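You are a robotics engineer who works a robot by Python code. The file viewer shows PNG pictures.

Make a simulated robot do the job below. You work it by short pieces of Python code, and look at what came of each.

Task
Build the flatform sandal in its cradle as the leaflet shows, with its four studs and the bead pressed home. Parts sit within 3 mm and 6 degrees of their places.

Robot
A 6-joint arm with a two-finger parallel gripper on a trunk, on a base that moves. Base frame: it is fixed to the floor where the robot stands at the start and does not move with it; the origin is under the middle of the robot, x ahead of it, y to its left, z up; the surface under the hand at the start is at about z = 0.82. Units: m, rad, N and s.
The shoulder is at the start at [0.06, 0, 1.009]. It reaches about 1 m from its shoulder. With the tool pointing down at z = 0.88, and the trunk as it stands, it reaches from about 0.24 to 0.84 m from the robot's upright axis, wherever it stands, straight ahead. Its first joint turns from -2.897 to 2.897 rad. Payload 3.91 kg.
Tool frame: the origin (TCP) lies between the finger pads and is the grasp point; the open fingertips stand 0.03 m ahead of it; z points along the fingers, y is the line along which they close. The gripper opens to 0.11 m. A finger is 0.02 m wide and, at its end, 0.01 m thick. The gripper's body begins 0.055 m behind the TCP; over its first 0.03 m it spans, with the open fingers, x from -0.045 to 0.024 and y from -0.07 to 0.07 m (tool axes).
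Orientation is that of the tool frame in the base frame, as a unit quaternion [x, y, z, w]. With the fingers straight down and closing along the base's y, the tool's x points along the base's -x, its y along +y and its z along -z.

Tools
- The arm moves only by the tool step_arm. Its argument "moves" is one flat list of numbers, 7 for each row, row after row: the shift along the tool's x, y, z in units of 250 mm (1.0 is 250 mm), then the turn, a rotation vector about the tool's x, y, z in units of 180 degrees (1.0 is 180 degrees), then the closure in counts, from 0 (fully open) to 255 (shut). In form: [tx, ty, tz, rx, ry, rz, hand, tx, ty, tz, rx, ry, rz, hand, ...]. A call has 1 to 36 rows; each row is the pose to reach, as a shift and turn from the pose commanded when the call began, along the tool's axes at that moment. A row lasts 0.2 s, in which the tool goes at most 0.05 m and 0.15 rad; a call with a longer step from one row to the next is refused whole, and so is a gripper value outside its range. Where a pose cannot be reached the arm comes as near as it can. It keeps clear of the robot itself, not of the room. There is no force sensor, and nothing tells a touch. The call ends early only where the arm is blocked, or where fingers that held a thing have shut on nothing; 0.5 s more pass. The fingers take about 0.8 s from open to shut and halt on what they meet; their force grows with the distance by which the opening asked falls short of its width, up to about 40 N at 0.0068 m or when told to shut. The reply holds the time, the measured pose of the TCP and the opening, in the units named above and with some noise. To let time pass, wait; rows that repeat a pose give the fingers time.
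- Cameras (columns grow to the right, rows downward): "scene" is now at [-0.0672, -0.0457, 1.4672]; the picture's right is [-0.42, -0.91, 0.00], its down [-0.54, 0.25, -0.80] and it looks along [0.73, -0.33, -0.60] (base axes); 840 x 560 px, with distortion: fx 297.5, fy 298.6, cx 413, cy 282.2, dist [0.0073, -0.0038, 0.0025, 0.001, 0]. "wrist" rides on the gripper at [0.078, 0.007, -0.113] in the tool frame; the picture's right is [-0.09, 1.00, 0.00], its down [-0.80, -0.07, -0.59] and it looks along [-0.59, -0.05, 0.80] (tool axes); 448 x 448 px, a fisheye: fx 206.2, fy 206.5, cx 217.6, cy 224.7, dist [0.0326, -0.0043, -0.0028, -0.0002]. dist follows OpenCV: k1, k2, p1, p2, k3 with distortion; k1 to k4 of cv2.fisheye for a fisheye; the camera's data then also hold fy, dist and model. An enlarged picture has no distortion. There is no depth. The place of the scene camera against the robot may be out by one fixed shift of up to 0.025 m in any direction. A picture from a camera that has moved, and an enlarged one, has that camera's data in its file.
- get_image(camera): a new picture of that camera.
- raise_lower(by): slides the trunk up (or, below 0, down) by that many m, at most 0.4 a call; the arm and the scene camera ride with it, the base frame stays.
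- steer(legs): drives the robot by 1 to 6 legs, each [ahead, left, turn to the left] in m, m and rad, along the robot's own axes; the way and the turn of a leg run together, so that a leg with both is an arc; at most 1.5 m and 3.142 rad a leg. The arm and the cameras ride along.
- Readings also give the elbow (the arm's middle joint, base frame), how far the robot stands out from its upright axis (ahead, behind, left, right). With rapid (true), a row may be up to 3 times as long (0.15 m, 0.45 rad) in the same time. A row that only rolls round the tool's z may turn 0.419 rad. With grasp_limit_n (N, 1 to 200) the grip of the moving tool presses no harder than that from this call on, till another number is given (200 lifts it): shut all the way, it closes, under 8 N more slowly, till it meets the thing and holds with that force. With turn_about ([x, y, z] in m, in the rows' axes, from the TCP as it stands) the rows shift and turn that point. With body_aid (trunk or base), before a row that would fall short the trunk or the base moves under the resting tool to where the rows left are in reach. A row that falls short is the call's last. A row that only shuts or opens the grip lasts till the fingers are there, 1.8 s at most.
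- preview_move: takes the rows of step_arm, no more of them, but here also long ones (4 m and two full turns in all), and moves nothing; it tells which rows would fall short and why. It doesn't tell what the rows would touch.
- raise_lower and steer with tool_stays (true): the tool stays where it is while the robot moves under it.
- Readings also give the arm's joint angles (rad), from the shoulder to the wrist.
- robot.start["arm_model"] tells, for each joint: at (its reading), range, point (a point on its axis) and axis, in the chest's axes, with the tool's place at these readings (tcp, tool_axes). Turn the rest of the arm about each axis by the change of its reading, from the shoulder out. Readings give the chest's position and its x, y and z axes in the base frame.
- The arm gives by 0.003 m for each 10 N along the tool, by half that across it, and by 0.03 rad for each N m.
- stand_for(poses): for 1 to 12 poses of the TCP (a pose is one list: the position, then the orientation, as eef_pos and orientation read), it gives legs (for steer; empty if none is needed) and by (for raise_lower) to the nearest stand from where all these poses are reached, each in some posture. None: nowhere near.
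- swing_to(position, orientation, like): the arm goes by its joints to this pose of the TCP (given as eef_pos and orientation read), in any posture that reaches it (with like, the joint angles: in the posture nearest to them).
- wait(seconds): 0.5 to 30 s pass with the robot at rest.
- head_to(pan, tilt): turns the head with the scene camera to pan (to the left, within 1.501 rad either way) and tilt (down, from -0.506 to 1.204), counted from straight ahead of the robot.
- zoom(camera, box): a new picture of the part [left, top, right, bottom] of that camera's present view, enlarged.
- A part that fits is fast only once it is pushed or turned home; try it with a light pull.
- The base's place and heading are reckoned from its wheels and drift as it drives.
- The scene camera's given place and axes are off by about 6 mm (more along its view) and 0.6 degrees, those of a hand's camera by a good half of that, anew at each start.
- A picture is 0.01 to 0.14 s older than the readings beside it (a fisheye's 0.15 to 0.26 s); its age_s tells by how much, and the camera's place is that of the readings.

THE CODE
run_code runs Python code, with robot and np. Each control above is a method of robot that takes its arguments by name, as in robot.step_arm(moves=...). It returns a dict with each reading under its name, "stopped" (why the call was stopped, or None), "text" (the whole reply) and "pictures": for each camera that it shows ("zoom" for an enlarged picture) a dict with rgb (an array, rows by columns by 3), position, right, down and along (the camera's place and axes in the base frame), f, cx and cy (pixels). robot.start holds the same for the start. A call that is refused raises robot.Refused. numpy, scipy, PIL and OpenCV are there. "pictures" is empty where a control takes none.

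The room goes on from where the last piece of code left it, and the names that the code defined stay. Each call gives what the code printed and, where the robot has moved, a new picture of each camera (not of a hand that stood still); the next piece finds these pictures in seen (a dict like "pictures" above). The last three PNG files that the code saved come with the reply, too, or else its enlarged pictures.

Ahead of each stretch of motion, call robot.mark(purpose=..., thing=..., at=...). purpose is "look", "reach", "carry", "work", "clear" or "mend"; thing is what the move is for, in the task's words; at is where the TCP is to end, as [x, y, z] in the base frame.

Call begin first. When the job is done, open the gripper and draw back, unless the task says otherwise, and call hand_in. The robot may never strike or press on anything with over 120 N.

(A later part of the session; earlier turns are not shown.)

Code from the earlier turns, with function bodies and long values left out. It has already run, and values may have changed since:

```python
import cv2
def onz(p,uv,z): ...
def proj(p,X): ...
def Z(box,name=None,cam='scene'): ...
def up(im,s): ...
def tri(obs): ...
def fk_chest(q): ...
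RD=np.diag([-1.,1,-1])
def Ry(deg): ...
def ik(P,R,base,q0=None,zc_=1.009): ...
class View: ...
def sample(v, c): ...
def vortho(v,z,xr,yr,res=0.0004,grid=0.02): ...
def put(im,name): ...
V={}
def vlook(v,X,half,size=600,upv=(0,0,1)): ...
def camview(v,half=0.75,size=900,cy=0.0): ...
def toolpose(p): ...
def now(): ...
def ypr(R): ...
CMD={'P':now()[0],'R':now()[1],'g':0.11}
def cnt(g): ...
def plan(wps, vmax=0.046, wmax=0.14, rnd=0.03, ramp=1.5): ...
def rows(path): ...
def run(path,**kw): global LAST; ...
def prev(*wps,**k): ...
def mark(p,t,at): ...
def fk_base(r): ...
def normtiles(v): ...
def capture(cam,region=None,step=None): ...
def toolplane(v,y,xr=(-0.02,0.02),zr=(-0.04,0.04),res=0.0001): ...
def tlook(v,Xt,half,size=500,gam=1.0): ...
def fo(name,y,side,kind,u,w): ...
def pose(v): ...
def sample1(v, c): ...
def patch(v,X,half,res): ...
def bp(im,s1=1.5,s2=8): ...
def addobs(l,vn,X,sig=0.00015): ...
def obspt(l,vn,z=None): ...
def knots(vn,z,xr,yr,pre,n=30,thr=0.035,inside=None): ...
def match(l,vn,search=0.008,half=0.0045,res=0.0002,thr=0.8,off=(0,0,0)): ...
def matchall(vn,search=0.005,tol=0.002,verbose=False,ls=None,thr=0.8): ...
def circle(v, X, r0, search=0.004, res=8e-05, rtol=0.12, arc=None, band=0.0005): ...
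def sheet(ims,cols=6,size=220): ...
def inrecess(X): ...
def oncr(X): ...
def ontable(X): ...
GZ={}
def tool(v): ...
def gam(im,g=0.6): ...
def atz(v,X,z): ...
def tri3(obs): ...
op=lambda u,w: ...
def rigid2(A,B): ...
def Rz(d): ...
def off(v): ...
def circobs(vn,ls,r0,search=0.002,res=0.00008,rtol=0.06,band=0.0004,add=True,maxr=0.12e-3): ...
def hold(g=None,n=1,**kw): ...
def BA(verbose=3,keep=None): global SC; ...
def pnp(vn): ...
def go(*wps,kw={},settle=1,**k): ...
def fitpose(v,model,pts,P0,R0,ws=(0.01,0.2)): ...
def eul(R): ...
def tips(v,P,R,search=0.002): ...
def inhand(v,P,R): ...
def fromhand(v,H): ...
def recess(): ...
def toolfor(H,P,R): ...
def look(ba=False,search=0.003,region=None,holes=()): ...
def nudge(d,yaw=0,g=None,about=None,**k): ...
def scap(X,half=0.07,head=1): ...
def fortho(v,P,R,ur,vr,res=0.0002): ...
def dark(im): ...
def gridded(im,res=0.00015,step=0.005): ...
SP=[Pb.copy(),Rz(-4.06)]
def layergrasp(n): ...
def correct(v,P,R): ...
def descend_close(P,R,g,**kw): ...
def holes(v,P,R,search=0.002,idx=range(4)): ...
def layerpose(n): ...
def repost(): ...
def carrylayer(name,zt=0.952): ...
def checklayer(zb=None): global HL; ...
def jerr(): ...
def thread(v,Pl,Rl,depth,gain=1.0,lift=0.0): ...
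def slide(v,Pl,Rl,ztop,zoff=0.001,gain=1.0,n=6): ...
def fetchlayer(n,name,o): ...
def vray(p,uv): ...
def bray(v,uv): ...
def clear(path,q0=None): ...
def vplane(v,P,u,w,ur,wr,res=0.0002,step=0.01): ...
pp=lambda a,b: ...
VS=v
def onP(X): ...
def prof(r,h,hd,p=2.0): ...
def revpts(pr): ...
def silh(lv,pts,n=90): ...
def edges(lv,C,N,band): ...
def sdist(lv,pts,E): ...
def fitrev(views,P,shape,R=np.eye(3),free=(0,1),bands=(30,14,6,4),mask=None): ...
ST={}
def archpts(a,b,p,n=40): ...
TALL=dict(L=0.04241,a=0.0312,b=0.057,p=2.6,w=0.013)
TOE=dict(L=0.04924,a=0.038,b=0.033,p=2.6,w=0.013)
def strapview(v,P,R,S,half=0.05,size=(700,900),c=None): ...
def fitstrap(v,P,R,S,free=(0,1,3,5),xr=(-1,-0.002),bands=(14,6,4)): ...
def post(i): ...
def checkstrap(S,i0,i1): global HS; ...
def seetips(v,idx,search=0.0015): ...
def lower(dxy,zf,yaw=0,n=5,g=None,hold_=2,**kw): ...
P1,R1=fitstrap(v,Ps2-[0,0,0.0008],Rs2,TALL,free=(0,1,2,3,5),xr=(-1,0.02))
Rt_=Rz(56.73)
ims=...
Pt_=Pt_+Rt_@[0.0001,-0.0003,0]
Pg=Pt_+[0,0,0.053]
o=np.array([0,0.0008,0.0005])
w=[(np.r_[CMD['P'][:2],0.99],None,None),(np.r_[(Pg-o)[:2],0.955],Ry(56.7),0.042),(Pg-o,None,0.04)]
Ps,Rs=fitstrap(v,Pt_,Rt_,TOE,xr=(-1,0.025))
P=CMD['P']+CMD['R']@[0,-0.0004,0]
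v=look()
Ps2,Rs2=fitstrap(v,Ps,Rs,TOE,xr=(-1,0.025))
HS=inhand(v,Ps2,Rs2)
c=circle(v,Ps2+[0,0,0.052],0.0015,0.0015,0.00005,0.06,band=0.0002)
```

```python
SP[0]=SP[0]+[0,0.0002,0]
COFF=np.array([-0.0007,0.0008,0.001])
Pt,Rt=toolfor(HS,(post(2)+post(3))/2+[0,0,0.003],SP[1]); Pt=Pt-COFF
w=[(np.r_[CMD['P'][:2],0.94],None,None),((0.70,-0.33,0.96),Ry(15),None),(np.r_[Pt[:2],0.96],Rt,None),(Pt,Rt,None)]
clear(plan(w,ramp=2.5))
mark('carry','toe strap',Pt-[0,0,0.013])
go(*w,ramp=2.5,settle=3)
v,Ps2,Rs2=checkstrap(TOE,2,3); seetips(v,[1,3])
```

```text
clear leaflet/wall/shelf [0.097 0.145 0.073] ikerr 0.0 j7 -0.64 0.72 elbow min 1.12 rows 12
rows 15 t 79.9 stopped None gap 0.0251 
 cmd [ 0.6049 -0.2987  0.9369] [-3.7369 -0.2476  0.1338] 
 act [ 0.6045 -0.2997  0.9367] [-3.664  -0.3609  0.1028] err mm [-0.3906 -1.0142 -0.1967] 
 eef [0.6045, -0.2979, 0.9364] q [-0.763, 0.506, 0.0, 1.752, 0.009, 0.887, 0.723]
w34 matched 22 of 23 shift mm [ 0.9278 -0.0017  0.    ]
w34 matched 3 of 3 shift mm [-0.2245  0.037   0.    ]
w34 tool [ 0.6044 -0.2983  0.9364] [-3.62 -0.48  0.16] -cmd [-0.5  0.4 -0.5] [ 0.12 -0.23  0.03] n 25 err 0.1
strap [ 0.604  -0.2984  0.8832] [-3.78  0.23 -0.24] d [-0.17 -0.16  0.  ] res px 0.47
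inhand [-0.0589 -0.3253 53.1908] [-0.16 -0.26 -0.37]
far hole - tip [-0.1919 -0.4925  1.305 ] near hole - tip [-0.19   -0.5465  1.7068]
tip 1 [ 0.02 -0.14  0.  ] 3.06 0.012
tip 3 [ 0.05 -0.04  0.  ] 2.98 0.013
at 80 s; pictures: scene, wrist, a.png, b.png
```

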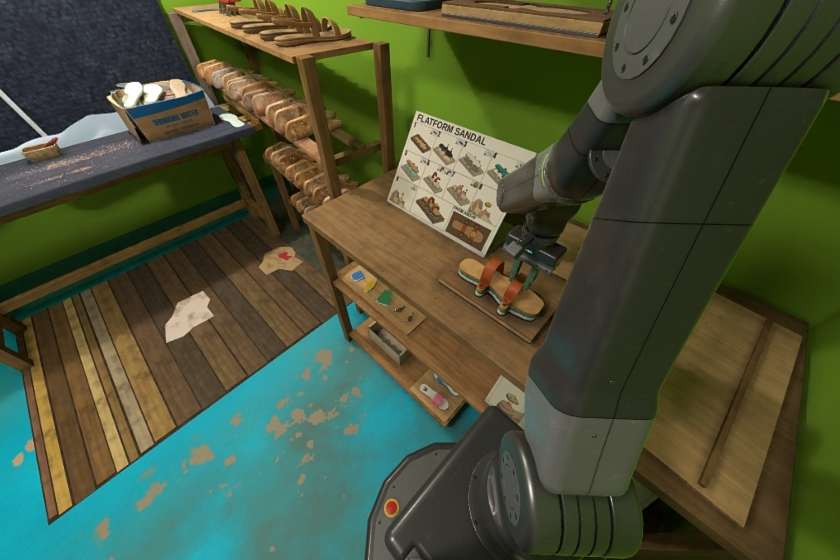

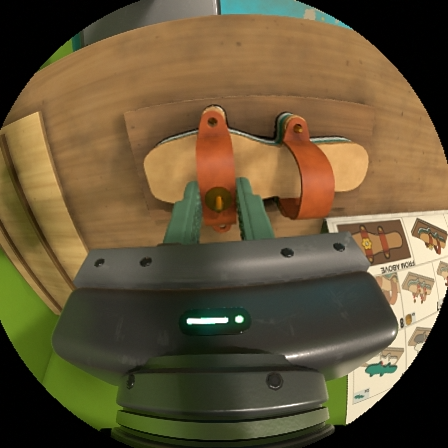

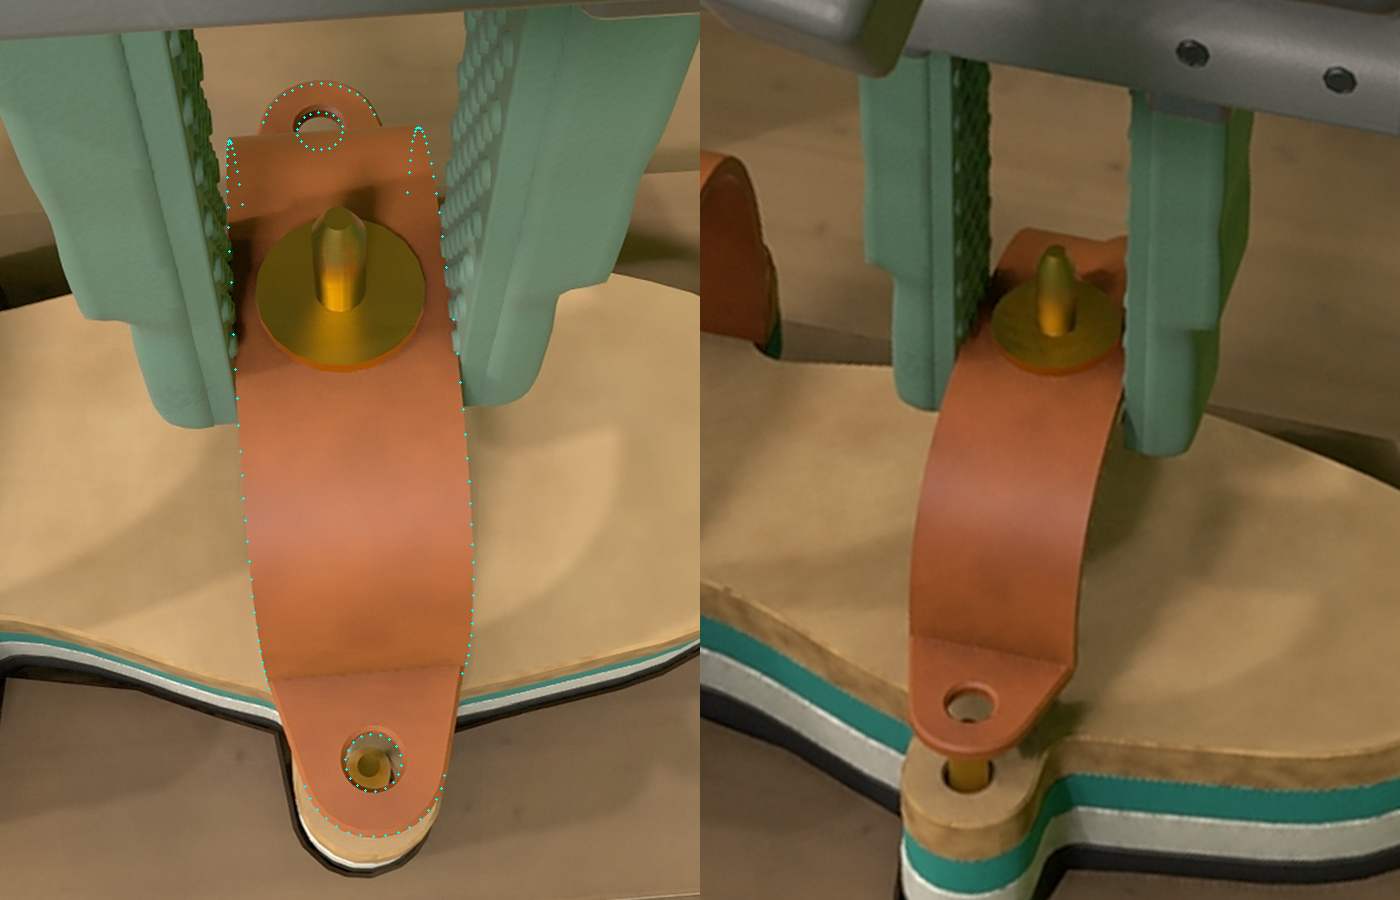

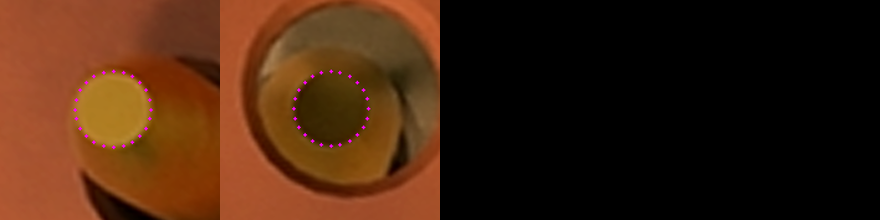

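```python
lower([0.0002,0.0004],SP[0][2]-0.0104+0.0532-0.0006,0,n=5)
v,Ps2,Rs2=checkstrap(TOE,2,3); v.touch=1; seetips(v,[1,3])
```

```text
rows 7 t 81.4 stopped None gap 0.0251 
 cmd [ 0.6051 -0.2983  0.9239] [-3.7369 -0.2476  0.1338] 
 act [ 0.6051 -0.2991  0.9242] [-3.5538 -0.3719  0.3866] err mm [ 0.0103 -0.8042  0.3236] 
 eef [0.6046, -0.2977, 0.9251] q [-0.761, 0.531, 0.0, 1.761, 0.01, 0.852, 0.717]
w35 matched 22 of 23 shift mm [0.1824 0.7937 0.    ]
w35 matched 1 of 2 shift mm [0.0053 0.0137 0.    ]
w35 tool [ 0.6049 -0.298   0.9243] [-3.52 -0.39  0.24] -cmd [-0.15  0.25  0.43] [ 0.21 -0.15  0.11] n 23 err 0.09
strap [ 0.6046 -0.298   0.8711] [-3.41  0.15 -0.16] d [-0.05  0.12  0.  ] res px 0.55
inhand [-0.0127 -0.2069 53.1918] [ 0.12 -0.25 -0.38]
far hole - tip [  0.4209   0.2716 -10.6914] near hole - tip [  0.3822  -0.4202 -10.4299]
tip 1 [ 0.01 -0.15  0.  ] 3.04 0.012
tip 3 [ 0.04 -0.06  0.  ] 3.04 0.015
at 81 s; pictures: scene, wrist, a.png, b.png
```

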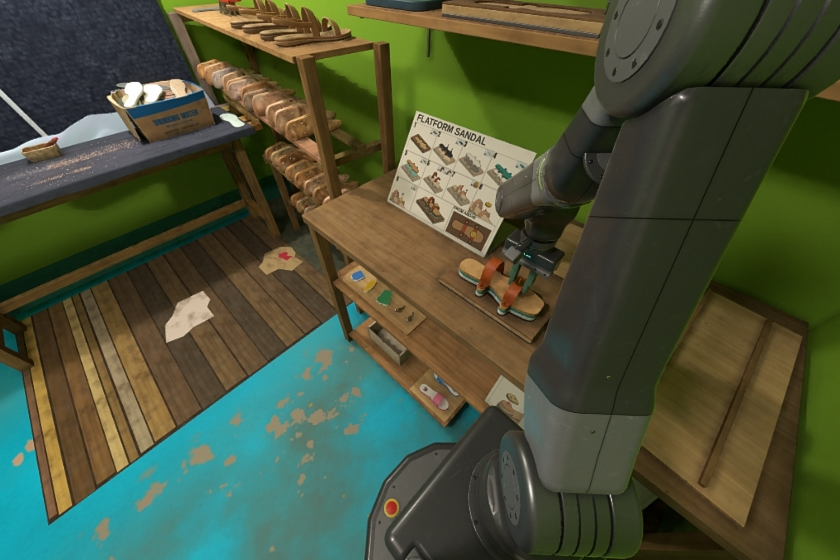

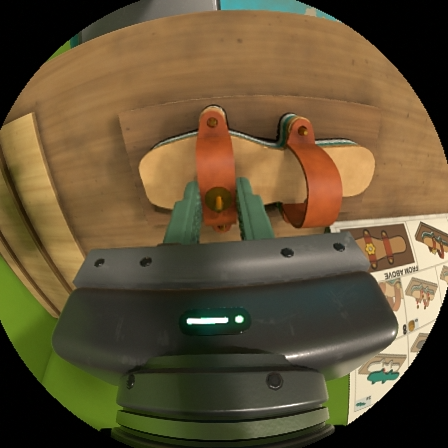

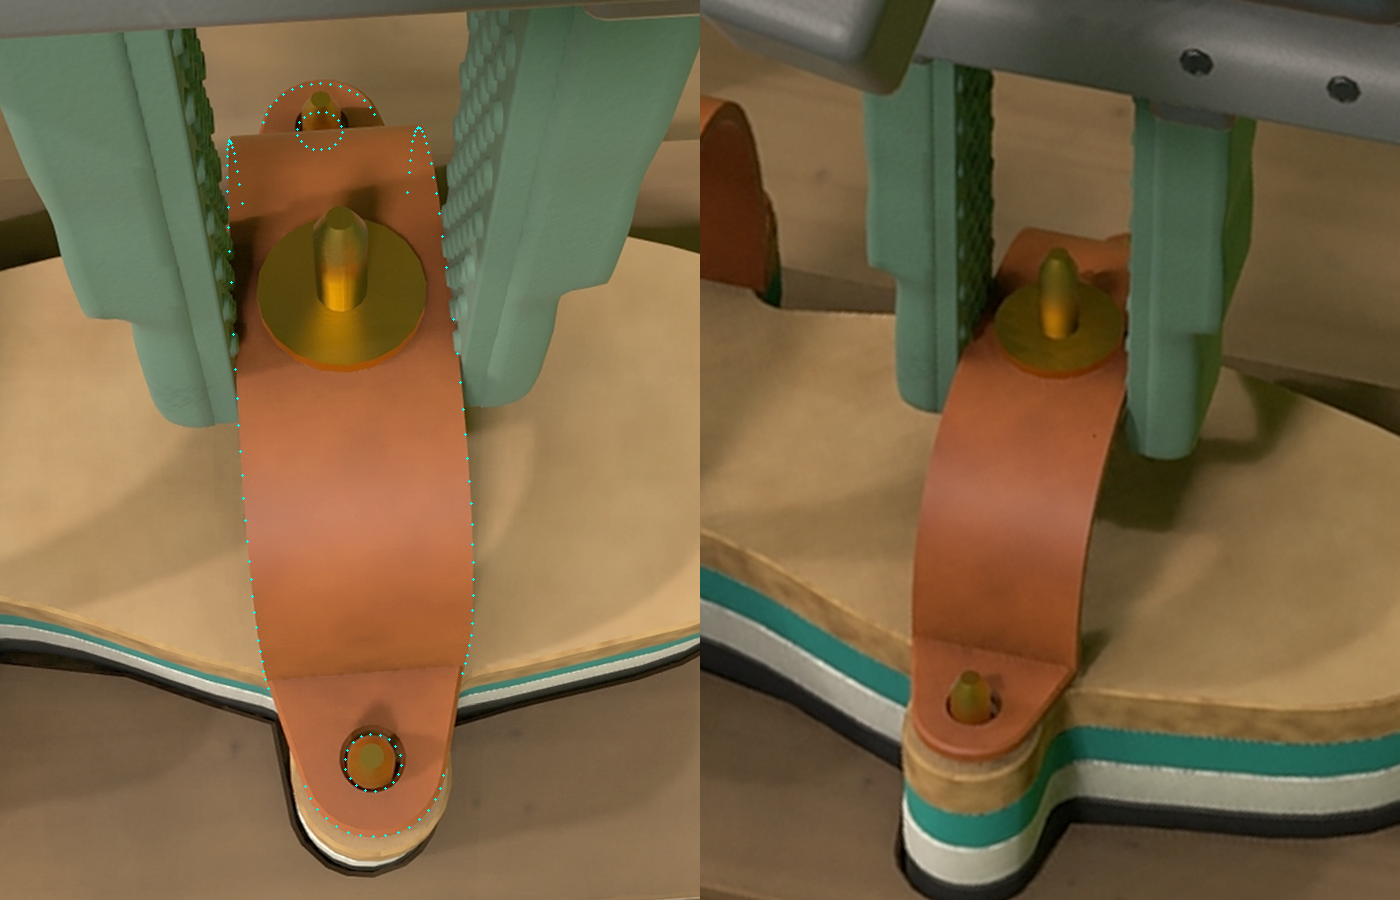

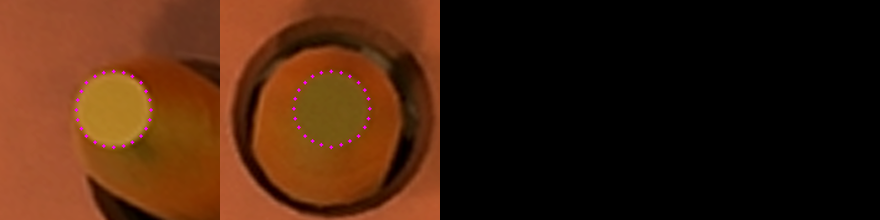

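```python
mark('clear','toe strap',CMD['P'])
hold(0.040)
v=look(); seetips(v,[1,2,3]); VP2=v
Ptoe,Rtoe=fitstrap(v,Ps2,Rs2,TOE,free=(0,1,2,3,5),xr=(-1,0.025))
SH=(0.00755,0.0134,0.0053,2.0)
def reachstud(k,yaw,via,name='stud',zt=0.975,o=(0,0.0008,0.0007),dx=0.003,zg=0.0328,R=None,dry=False):
    R=Ry(yaw) if R is None else R; Pg=ST[k][0]+R@[dx,0,-zg]; Pc=Pg-o
    w=[(np.r_[CMD['P'][:2],zt],None,None)]+via+[(Pc+[0,0,0.065],R,0.03),(Pc,R,0.028)]
    clear(plan(w,ramp=2.5,rnd=0.035))
    if dry: return w
    mark('reach',name,Pg); go(*w,ramp=2.5,rnd=0.035,settle=3)
def seestud(P,sh=SH,R=np.eye(3),free=(0,1),held=False,v=None,bands=(20,10,5,4)):
    v=v or look(); P,_,e,ims=fitrev([v],P,sh,R,free=free,bands=bands,mask=(lambda N:np.abs(N[:,1])>0.45) if held else None)
    H=inhand(v,P,R); print('stud',P,'err',round(e,3),'in tool',(H[0]*1e3).round(2)); put(np.hstack([ims[0],gam(vlook(v,P+[0,0,0.005],0.03,400)['rgb'],0.7)]),'a.png'); return v,P,H
reachstud('A',-3.8,[((0.70,-0.315,0.975),None,0.034)])
v,Pst,HT=seestud(ST['A'][0])
```

```text
rows 1 t 82.2 stopped None gap 0.0404 
 cmd [ 0.6051 -0.2983  0.9239] [-3.7369 -0.2476  0.1338] 
 act [ 0.6043 -0.2988  0.9243] [-3.5477 -0.4226  0.254 ] err mm [-0.7888 -0.558   0.3817] 
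 eef [0.6053, -0.2977, 0.9235] q [-0.763, 0.532, 0.0, 1.761, 0.009, 0.85, 0.719]
w36 matched 23 of 23 shift mm [0.0691 0.5142 0.    ]
w36 no matches
w36 tool [ 0.6048 -0.298   0.9239] [-3.54 -0.36  0.19] -cmd [-0.23  0.28  0.03] [ 0.2  -0.11  0.06] n 23 err 0.1
tip 1 [ 0.03 -0.16  0.  ] 3.05 0.012
tip 2 [0.04 0.04 0.  ] 2.93 0.013
tip 3 [ 0.06 -0.06  0.  ] 3.02 0.017
strap [ 0.6045 -0.2979  0.8717] [-3.69  0.15  0.18] d [-0.1   0.07  0.57] res px 0.51
clear leaflet/wall/shelf [0.093 0.019 0.055] ikerr 0.0 j7 0.31 0.72 elbow min 0.31 rows 14
rows 17 t 86.3 stopped None gap 0.0291 
 cmd [ 0.9937 -0.3846  0.8603] [-3.8  0.   0. ] 
 act [ 0.9934 -0.3839  0.8618] [-3.9214 -0.2051  0.1499] err mm [-0.2827  0.7054  1.5188] 
 eef [0.9933, -0.3833, 0.8609] q [-0.34, 1.328, 0.0, 0.365, 0.002, 1.45, 0.309]
w37 matched 11 of 11 shift mm [-0.4615 -0.6008  0.    ]
w37 matched 1 of 1 shift mm [0.1411 0.1097 0.    ]
w37 tool [ 0.9941 -0.3831  0.8603] [-3.85 -0.2   0.04] -cmd [0.42 1.55 0.06] [-0.05 -0.2   0.04] n 12 err 0.04
stud [ 0.9964 -0.384   0.8282] err 0.042 in tool [-2.46 -0.77 32.15]
at 86 s; pictures: scene, wrist, b.png, a.png
```

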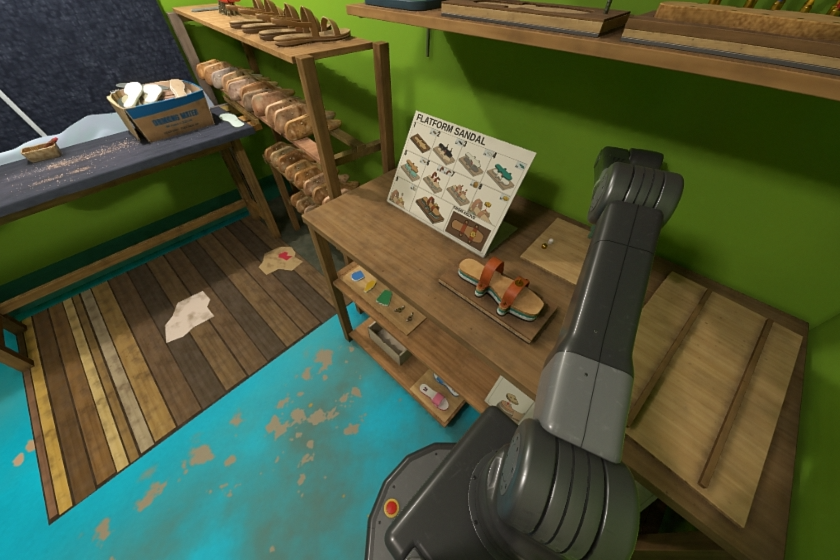

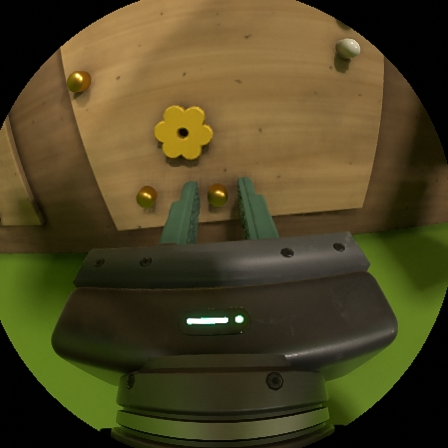

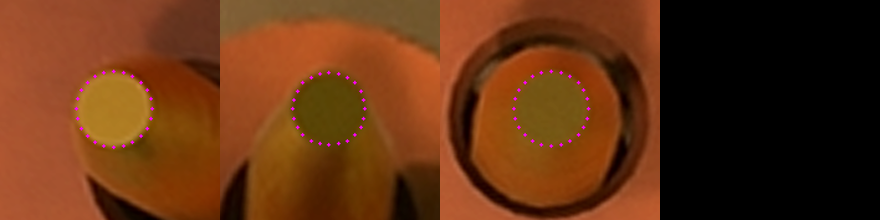

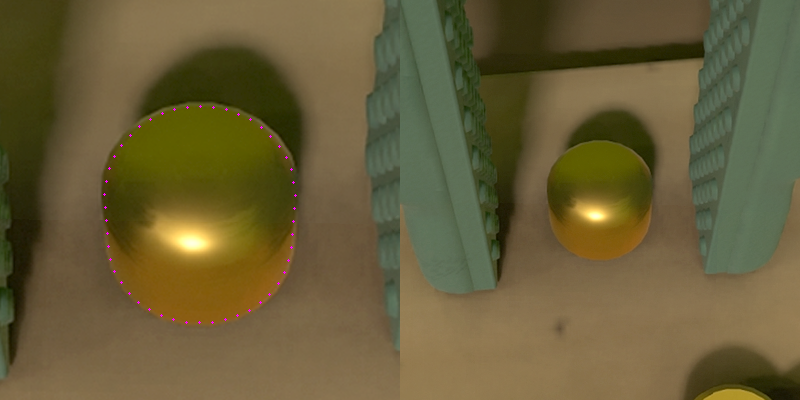

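```python
Pst,SH,e,ims=fitrev([v,V['w28'],V['s6']],Pst,SH,free=(0,1,3,4,5,6),bands=(8,5,4)); print(Pst,SH,e); put(sheet(ims,3,400),'b.png')
def closeon(H,want=(-0.003,0,0.0328),gain=0.8,**kw):
    d=(H[0]-want)*gain; P=CMD['P']+CMD['R']@d
    return run([(P,CMD['R'],CMD['g']),(P,CMD['R'],0.0)],**kw)
closeon(inhand(v,Pst,np.eye(3)),grasp_limit_n=200)
v=look(); Pt,Rt=tool(v); P0_=Pst-Rt[:,1]*((Pst-Pt)@Rt[:,1]); v,Pst2,HT=seestud(P0_,SH,held=True,v=v)
```

```text
[ 0.9965 -0.384   0.8282] (np.float64(0.007592926835756031), np.float64(0.014331797379091817), np.float64(0.005519318028876381), np.float64(1.4667617216504356)) 0.03941786281882969
rows 2 t 87.2 stopped None gap 0.0146 
 cmd [ 0.9933 -0.3852  0.8608] [-3.8  0.   0. ] 
 act [ 0.9932 -0.3844  0.8617] [-3.9222 -0.2813  0.1024] err mm [-0.1043  0.776   0.9051] 
 eef [0.993, -0.3838, 0.8607] q [-0.34, 1.328, 0.0, 0.365, 0.002, 1.45, 0.309]
w38 matched 12 of 12 shift mm [ 0.6991 -0.4583  0.    ]
w38 no matches
w38 tool [ 0.9926 -0.3836  0.8611] [-3.84 -0.28 -0.01] -cmd [-0.68  1.62  0.29] [-0.04 -0.28 -0.01] n 12 err 0.03
stud [ 0.9966 -0.3838  0.8282] err 0.039 in tool [-4.14  0.04 32.89]
at 87 s; pictures: scene, wrist, b.png, a.png
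```

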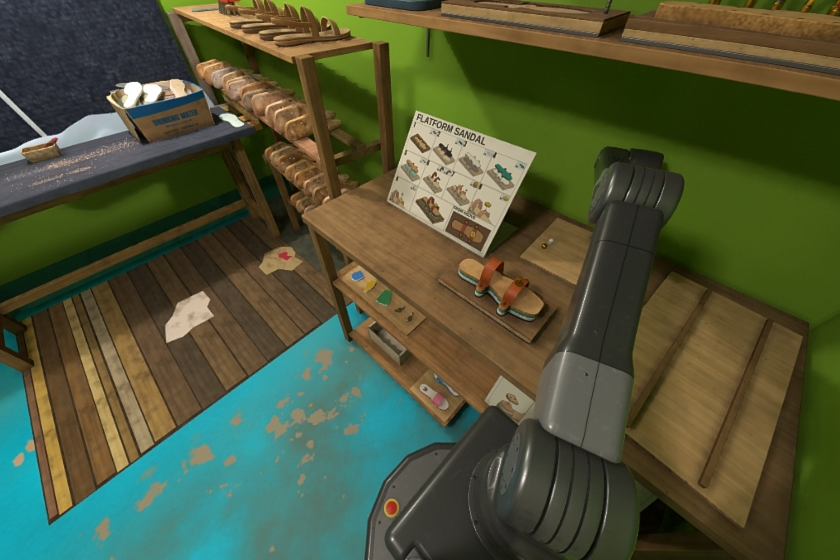

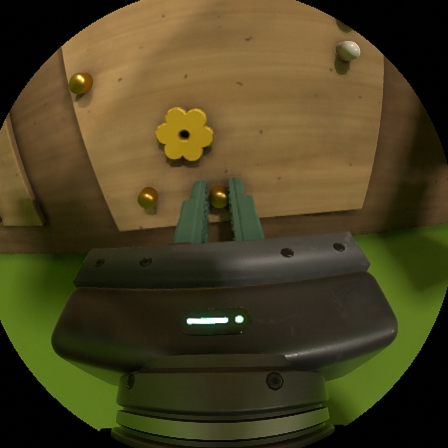

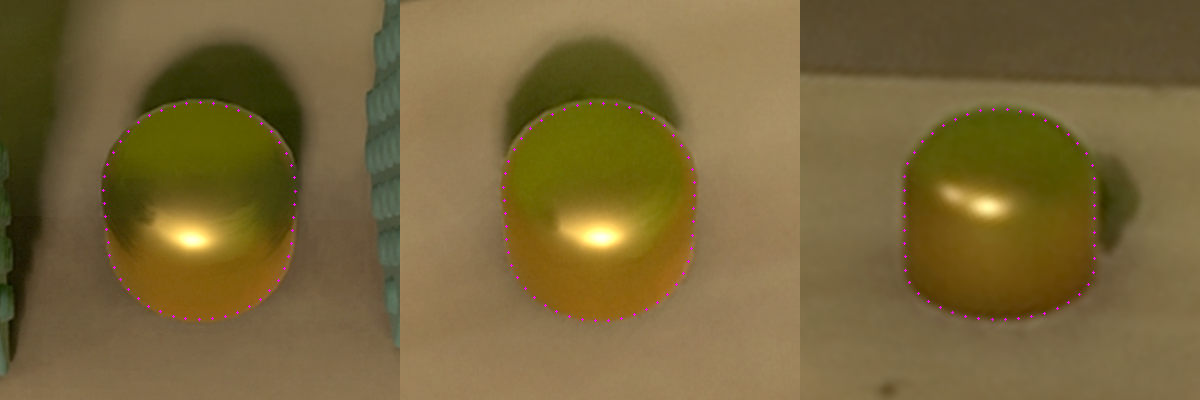

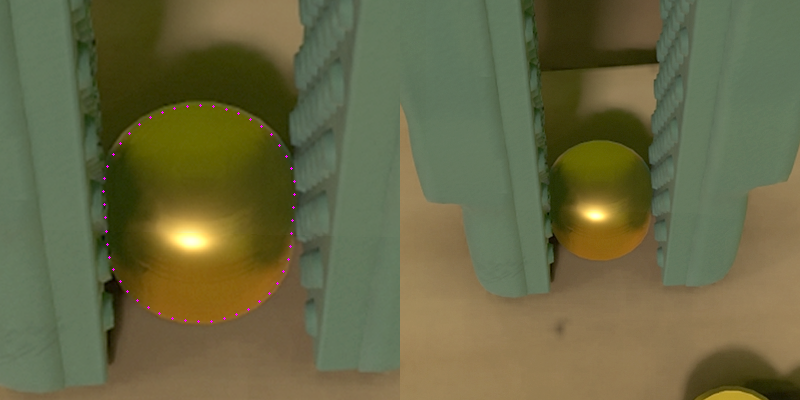

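```python
def poststud(i,via,hover=0.003,name='stud',zlift=0.93,zabove=0.95,out=0.005,X=None,yaw=None,dry=False):
    X=post(i) if X is None else X
    yaw=(eul(SP[1])[0]+(0 if i in (1,3) else 180)) if yaw is None else yaw
    R0=HT[1].T; Rt=Rz(yaw-ypr(R0)[0])@R0; Pt=X+[0,0,hover]-Rt@HT[0]-COFF; ox=Ry(yaw)[:,0]*out
    w=[(np.r_[CMD['P'][:2],zlift],None,None)]+via+[(np.r_[(Pt+ox)[:2],zabove],Rt,None),(Pt,Rt,None)]
    clear(plan(w,ramp=3,rnd=0.035))
    if dry: return w
    mark('carry',name,Pt-[0,0,hover]); go(*w,ramp=3,rnd=0.035,settle=3)
def checkstud(i,see=(),sh=None,X=None,scene=True):
    global HT
    sh=sh or SH; v=look(); P,R=fromhand(v,HT); P,_,e,ims=fitrev([v],P,sh,R,bands=(10,5,4),mask=lambda N:N[:,1]>0.3); H=inhand(v,P,R)
    X=post(i) if X is None else X
    print('in tool',(H[0]*1e3).round(2),'was',(HT[0]*1e3).round(2),'| bottom - tip mm',((P-X)*1e3).round(2),'tilt',np.degrees(R[:2,2]).round(2))
    if see: seetips(v,see)
    L=[cv2.resize(ims[0],(500,500)),gam(vlook(v,P+[0,0,0.002],0.025,500)['rgb'],0.7)]
    if scene: v.s=scap(P,0.02); L.append(gam(vlook(v.s,P+[0,0,0.002],0.025,500)['rgb'],0.7))
    put(np.hstack(L),'a.png'); return v,P
COFF=np.array([-0.0004,0.0004,0.0004])
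poststud(3,[((0.575,-0.365,0.95),None,None)])
v,Pst=checkstud(3,[1,2])
```

```text
clear leaflet/wall/shelf [0.124 0.02  0.059] ikerr 0.0 j7 0.31 0.83 elbow min 0.32 rows 16
rows 19 t 91.9 stopped None gap 0.0146 
 cmd [ 0.5514 -0.2948  0.9172] [-3.81   -0.2777 -0.0083] 
 act [ 0.5479 -0.2949  0.92  ] [-3.9668 -0.3523 -0.1393] err mm [-3.5124 -0.0518  2.7469] 
 eef [0.5481, -0.2934, 0.9201] q [-0.867, 0.464, 0.0, 1.895, 0.003, 0.785, 0.834]
w39 matched 20 of 21 shift mm [ 1.2606 -0.0236  0.    ]
w39 no matches
w39 tool [ 0.5488 -0.2942  0.9198] [-3.81 -0.41 -0.16] -cmd [-2.68  0.64  2.61] [-0.   -0.14 -0.15] n 20 err 0.05
in tool [-4.01 -0.01 32.89] was [-4.14  0.04 32.89] | bottom - tip mm [-2.49  0.11  5.2 ] tilt [0.14 0.15]
tip 1 [ 0.01 -0.17  0.  ] 3.0 0.026
Traceback (most recent call last):
  File "code60", line 21, in <module>
    v,Pst=checkstud(3,[1,2])
          ~~~~~~~~~^^^^^^^^^
  File "code60", line 15, in checkstud
    if see: seetips(v,see)
            ~~~~~~~^^^^^^^
  File "code51", line 19, in seetips
    c=circle(v,post(i),0.0015,search,0.00005,0.06,band=0.0002); print('tip',i,((c[0]-post(i))*1e3).round(2),round(c[1]*2e3,2),round(c[2]*1e3,3)); ims.append(c[3])
                                                                                ~^^^
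TypeError: 'NoneType' object is not subscriptable
at 92 s; pictures: scene, wrist, 1286_zoom.png, 1287_zoom.png, 1288_zoom.png
```

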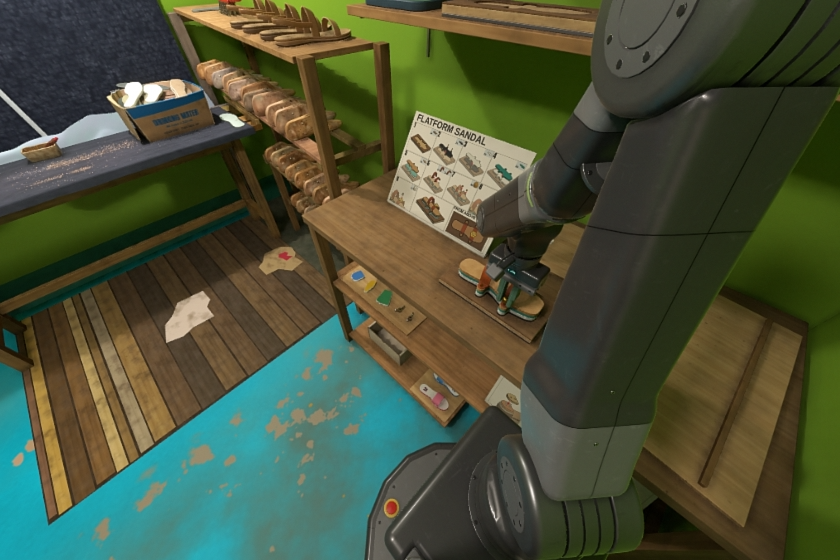

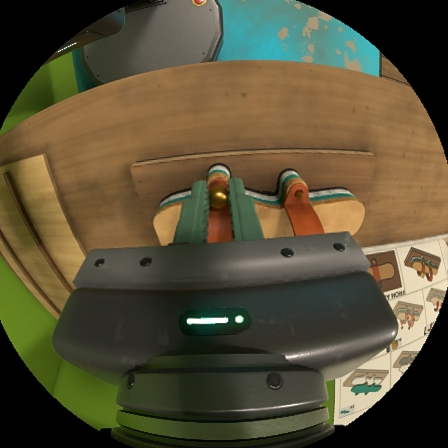

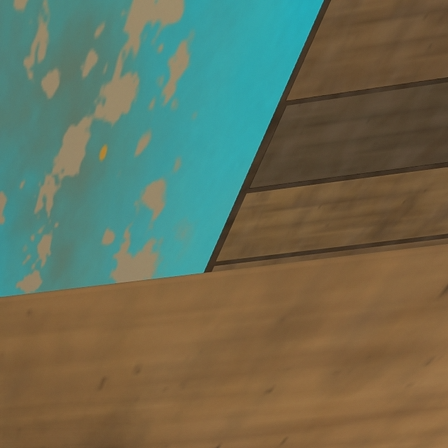

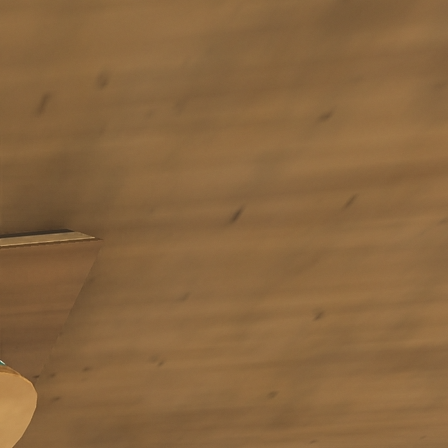

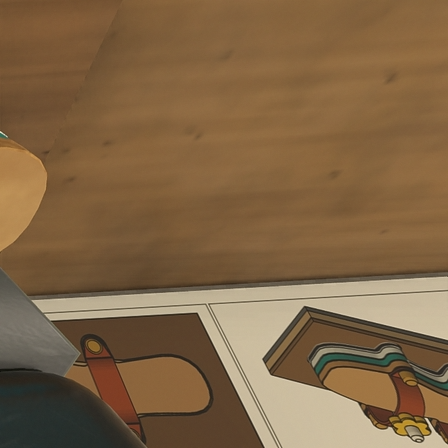

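```python
def seetips(v,idx,search=0.0015):
    ims=[]
    for i in idx:
        c=circle(v,post(i),0.0015,search,0.00005,0.06,band=0.0002)
        if c is None: continue
        print('tip',i,((c[0]-post(i))*1e3).round(2),round(c[1]*2e3,2),round(c[2]*1e3,3)); ims.append(c[3])
    if ims: put(sheet(ims,4,150),'b.png')
nudge(np.array([0.0016,-0.0001,-0.0022]),settle=3)
v,Pst=checkstud(3,[1])
```

```text
rows 4 t 92.8 stopped None gap 0.0146 
 cmd [ 0.553  -0.2949  0.915 ] [-3.81   -0.2777 -0.0083] 
 act [ 0.55   -0.2941  0.9172] [-3.8578 -0.3102 -0.1664] err mm [-3.0057  0.8419  2.2086] 
 eef [0.5496, -0.2942, 0.9164] q [-0.864, 0.473, 0.0, 1.894, 0.003, 0.78, 0.831]
w40 matched 20 of 20 shift mm [ 0.5962 -0.573   0.    ]
w40 no matches
w40 tool [ 0.5509 -0.2939  0.9169] [-3.83 -0.42 -0.15] -cmd [-2.14  1.05  1.93] [-0.02 -0.15 -0.14] n 20 err 0.06
in tool [-3.91  0.06 32.89] was [-4.14  0.04 32.89] | bottom - tip mm [-0.45  0.5   2.32] tilt [0.15 0.14]
tip 1 [ 0.07 -0.21  0.  ] 3.0 0.036
at 93 s; pictures: scene, wrist, b.png, a.png
```

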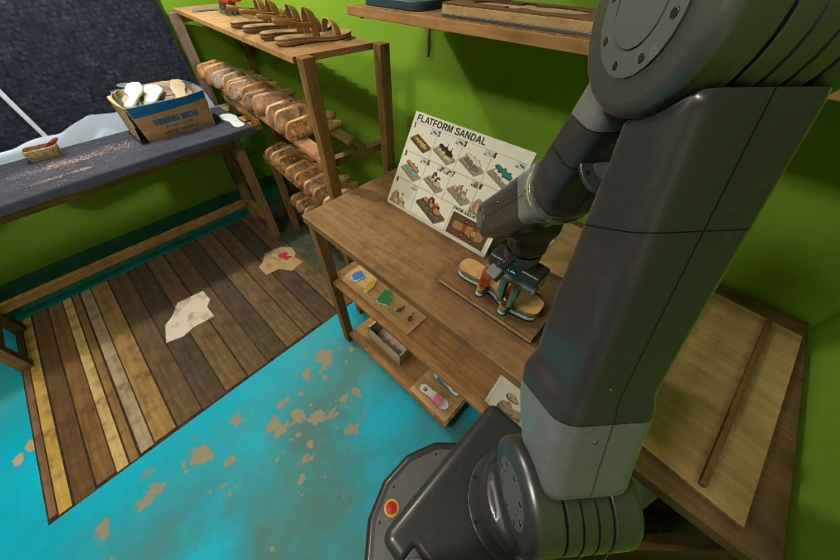

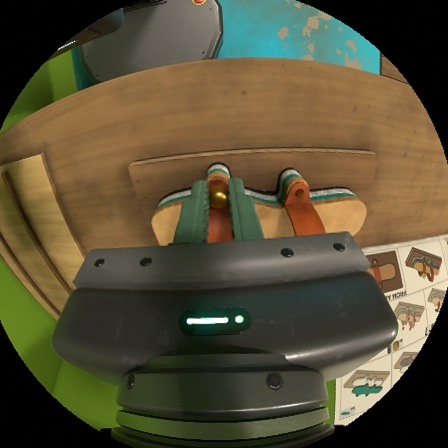

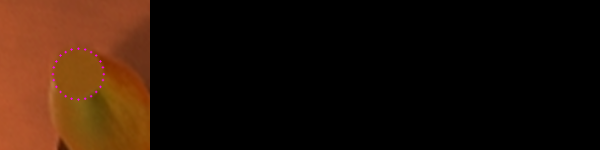

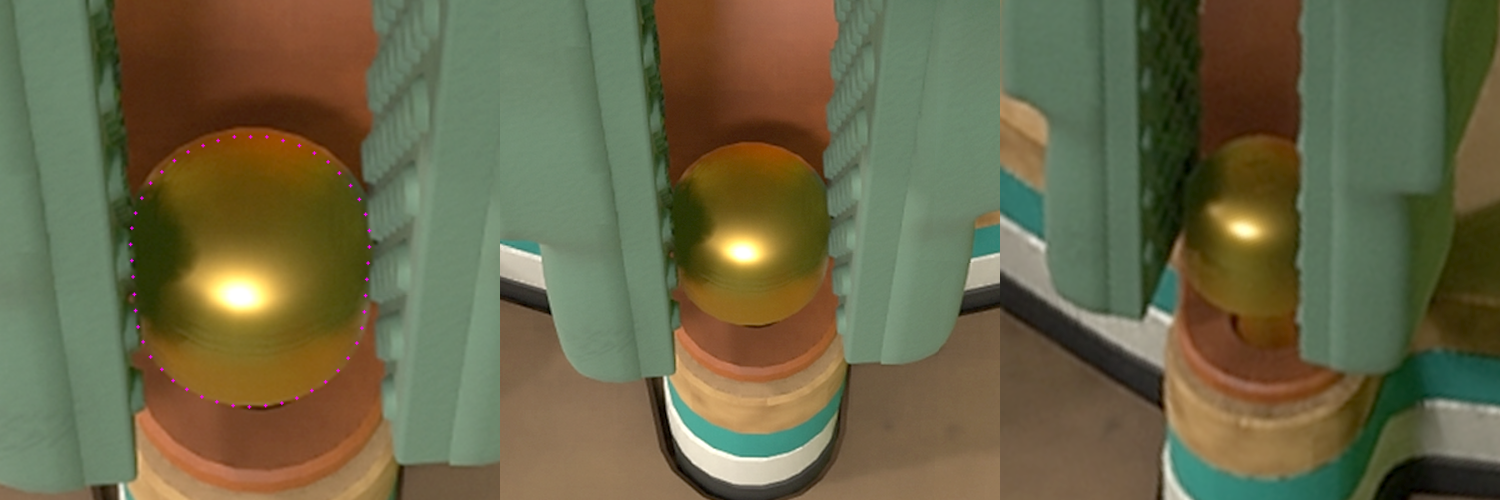

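```python
def studstrip(ns,Xs):
    L=[]
    for n,X in zip(ns,Xs):
        im=tlook(V[n],X,0.011,(440,560),0.7)['rgb'].copy()
        for y in range(0,560,20): cv2.line(im,(216,y),(224,y),(0,255,255),1)
        L.append(im)
    return np.hstack(L)
H37=inhand(V['w37'],np.array([0.9965,-0.384,GZ['P']]),np.eye(3))[0]; d=np.array([0,0,-0.007])
put(studstrip(['w37','w38',v.name],[H37+d,HT[0]+d,HT[0]+d]),'a.png')
```

```text
at 93 s; pictures: a.png
```

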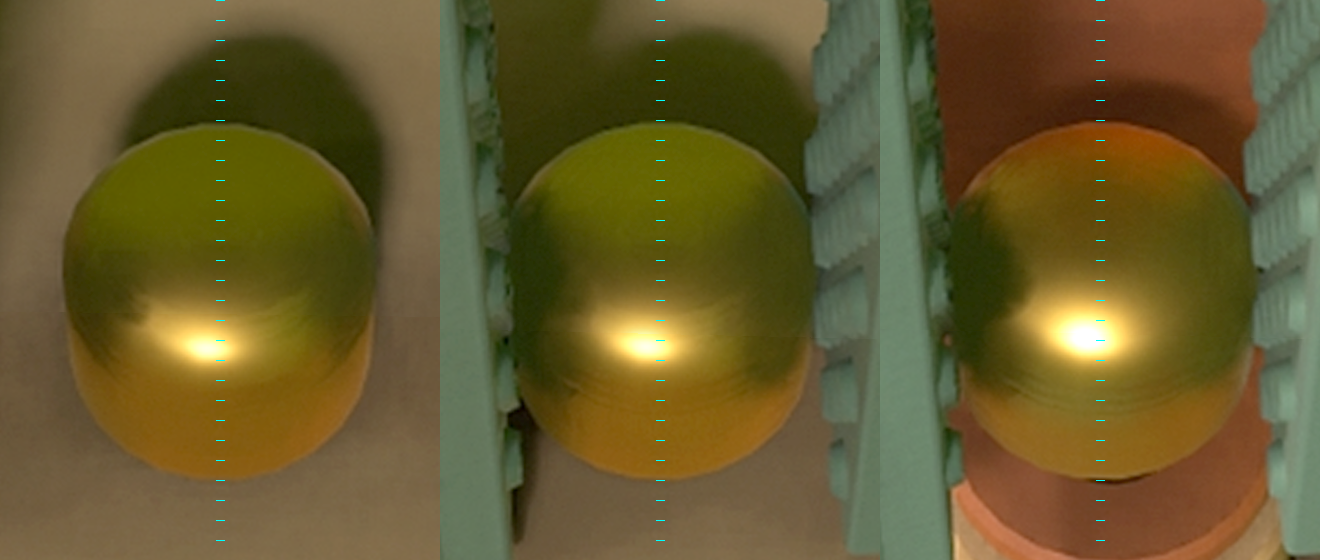

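```python
SH=(0.0076,0.0138,0.0052,1.85)
lower([0.0,-0.0005],CMD['P'][2]-0.006,n=4)
v,Pst=checkstud(3,[1]); v.touch=1
```

```text
rows 6 t 94.1 stopped None gap 0.0146 
 cmd [ 0.553  -0.2954  0.909 ] [-3.81   -0.2777 -0.0083] 
 act [ 0.5512 -0.2953  0.9105] [-3.9385 -0.4826 -0.1502] err mm [-1.8646  0.0647  1.4751] 
 eef [0.5522, -0.2955, 0.9109] q [-0.86, 0.489, 0.0, 1.897, 0.005, 0.761, 0.826]
w41 matched 19 of 19 shift mm [ 1.0094 -0.4118  0.    ]
w41 no matches
w41 tool [ 0.5517 -0.2947  0.9103] [-3.82 -0.54 -0.13] -cmd [-1.31  0.72  1.27] [-0.01 -0.26 -0.12] n 19 err 0.07
in tool [-4.    0.14 32.89] was [-4.14  0.04 32.89] | bottom - tip mm [ 0.4  -0.25 -4.35] tilt [0.26 0.12]
tip 1 [ 0.1  -0.28  0.  ] 2.95 0.035
at 94 s; pictures: scene, wrist, b.png, a.png
```

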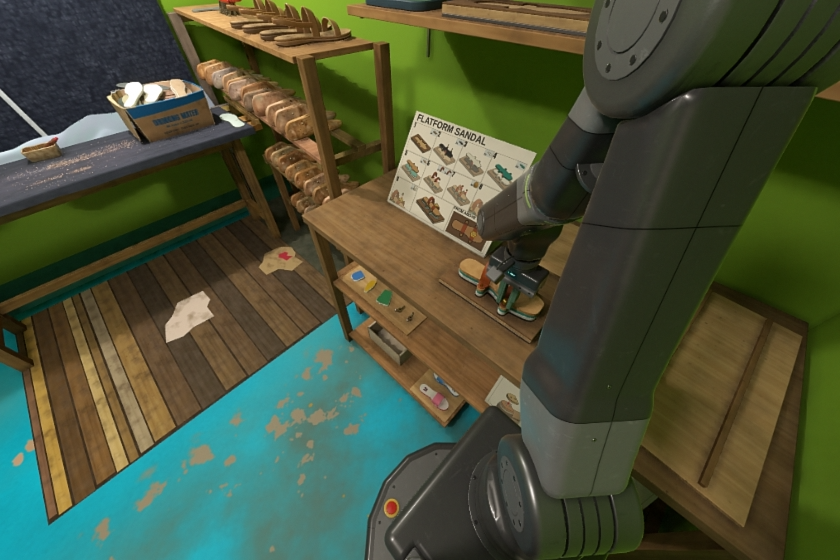

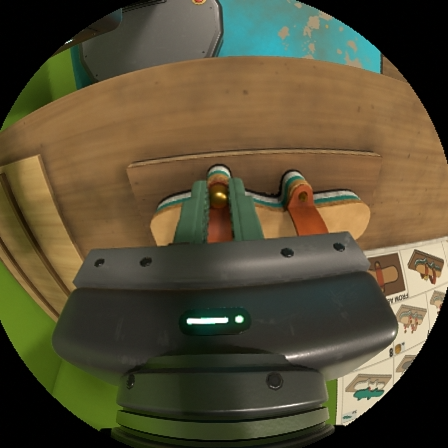

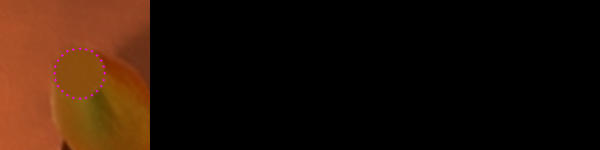

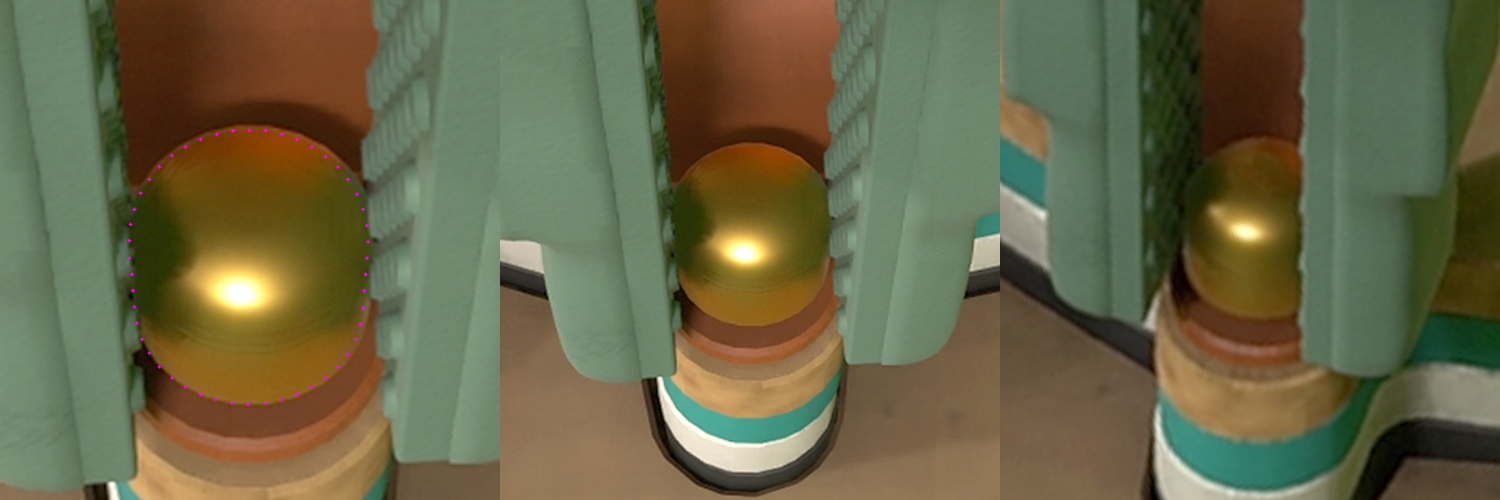

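```python
ZH=CMD['P'][2]-0.003
mark('work','stud',np.r_[CMD['P'][:2],ZH])
lower([-0.0005,0.0],ZH-0.0075,n=5)
v,Pst=checkstud(3,[1]); v.touch=1
```

```text
rows 7 t 95.6 stopped None gap 0.0146 
 cmd [ 0.5525 -0.2954  0.8985] [-3.81   -0.2777 -0.0083] 
 act [ 0.5507 -0.2955  0.9064] [-3.8941 -0.0788 -0.0771] err mm [-1.856  -0.1304  7.9002] 
 eef [0.5508, -0.2941, 0.9059] q [-0.86, 0.499, 0.0, 1.901, 0.002, 0.744, 0.827]
w42 matched 5 of 9 shift mm [ 0.5536 -1.1522  0.    ]
w42 matched 14 of 14 shift mm [0.0456 0.014  0.    ]
w42 tool [ 0.5514 -0.2947  0.9065] [-3.83 -0.23 -0.04] -cmd [-1.13  0.74  7.95] [-0.02  0.05 -0.03] n 19 err 0.05
in tool [-4.14  0.04 32.89] was [-4.14  0.04 32.89] | bottom - tip mm [ 0.4  -0.29 -8.14] tilt [-0.05  0.03]
tip 1 [ 0.15 -0.46  0.  ] 2.94 0.046
at 96 s; pictures: scene, wrist, b.png, a.png
```

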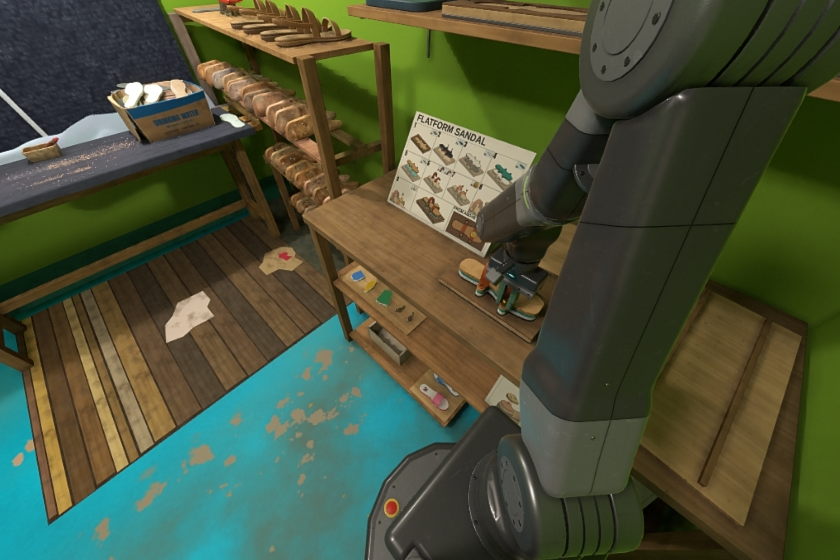

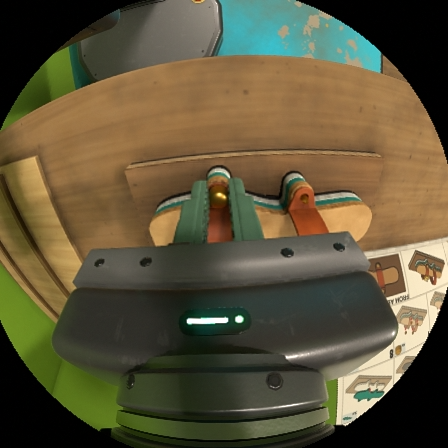

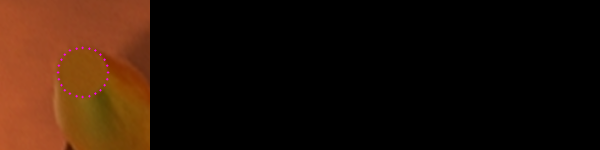

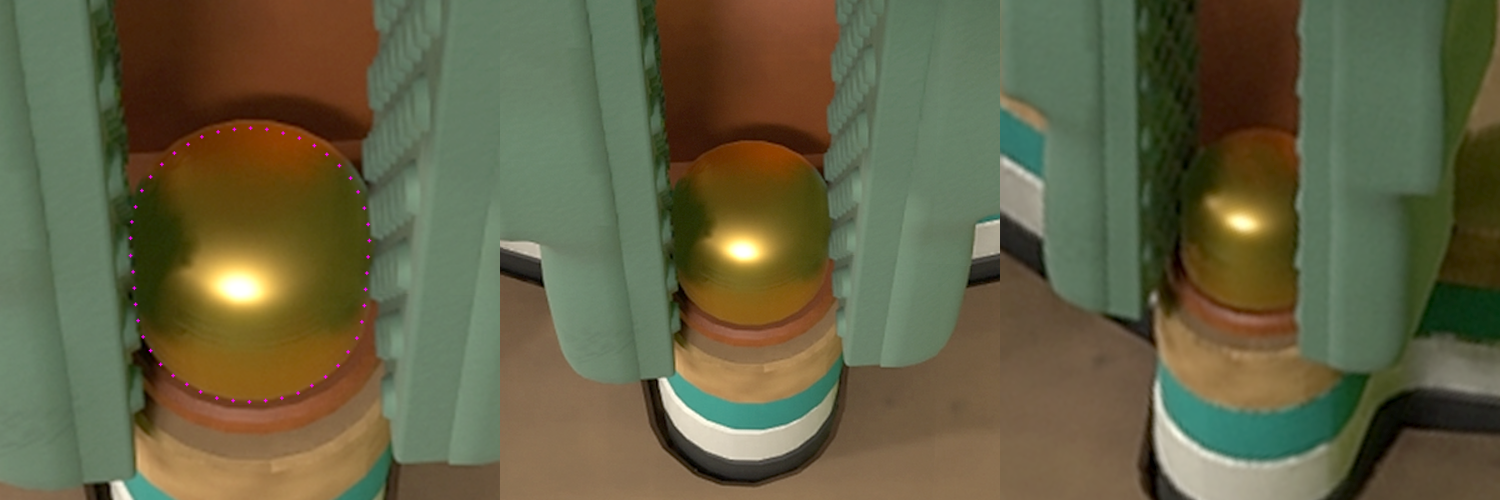

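```python
vpress=v; Ppress=Pst
def pull(dz=0.0015):
    P=CMD['P'].copy(); z0=P[2]; z1=ZH+dz
    run([(np.r_[P[:2],z],CMD['R'],0) for z in (z0+0.5*(ZH-z0),ZH-0.0008,z1-0.0005,z1,z1,z1)])
def compare(va,vb,P,half=0.03):
    L=[]
    for s in (va.s,vb.s):
        im=gam(vlook(s,P-[0,0,0.012],half,600)['rgb'],0.6).copy()
        for y in range(0,600,25):
            for x in range(0,600,50): cv2.drawMarker(im,(x,y),(0,255,255),0,3,1)
        L.append(im)
    put(np.hstack(L),'c.png')
pull()
v,Pst=checkstud(3,[1]); v.touch=1; compare(vpress,v,Ppress)
```

```text
rows 6 t 96.9 stopped None gap 0.0146 
 cmd [ 0.5525 -0.2954  0.9075] [-3.81   -0.2777 -0.0083] 
 act [ 0.5517 -0.2944  0.907 ] [-3.8513 -0.4557 -0.1305] err mm [-0.8925  1.0215 -0.4938] 
 eef [0.5523, -0.2943, 0.9077] q [-0.859, 0.496, 0.0, 1.899, 0.007, 0.752, 0.822]
w43 matched 19 of 19 shift mm [0.5082 0.4498 0.    ]
w43 no matches
w43 tool [ 0.5523 -0.2948  0.9073] [-3.81 -0.56 -0.09] -cmd [-0.29  0.59 -0.21] [ 0.   -0.28 -0.08] n 19 err 0.06
in tool [-4.16  0.04 32.89] was [-4.14  0.04 32.89] | bottom - tip mm [ 1.07 -0.46 -7.33] tilt [0.28 0.08]
tip 1 [ 1.1  -0.27  0.  ] 2.96 0.023
at 97 s; pictures: scene, wrist, b.png, a.png, c.png
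```

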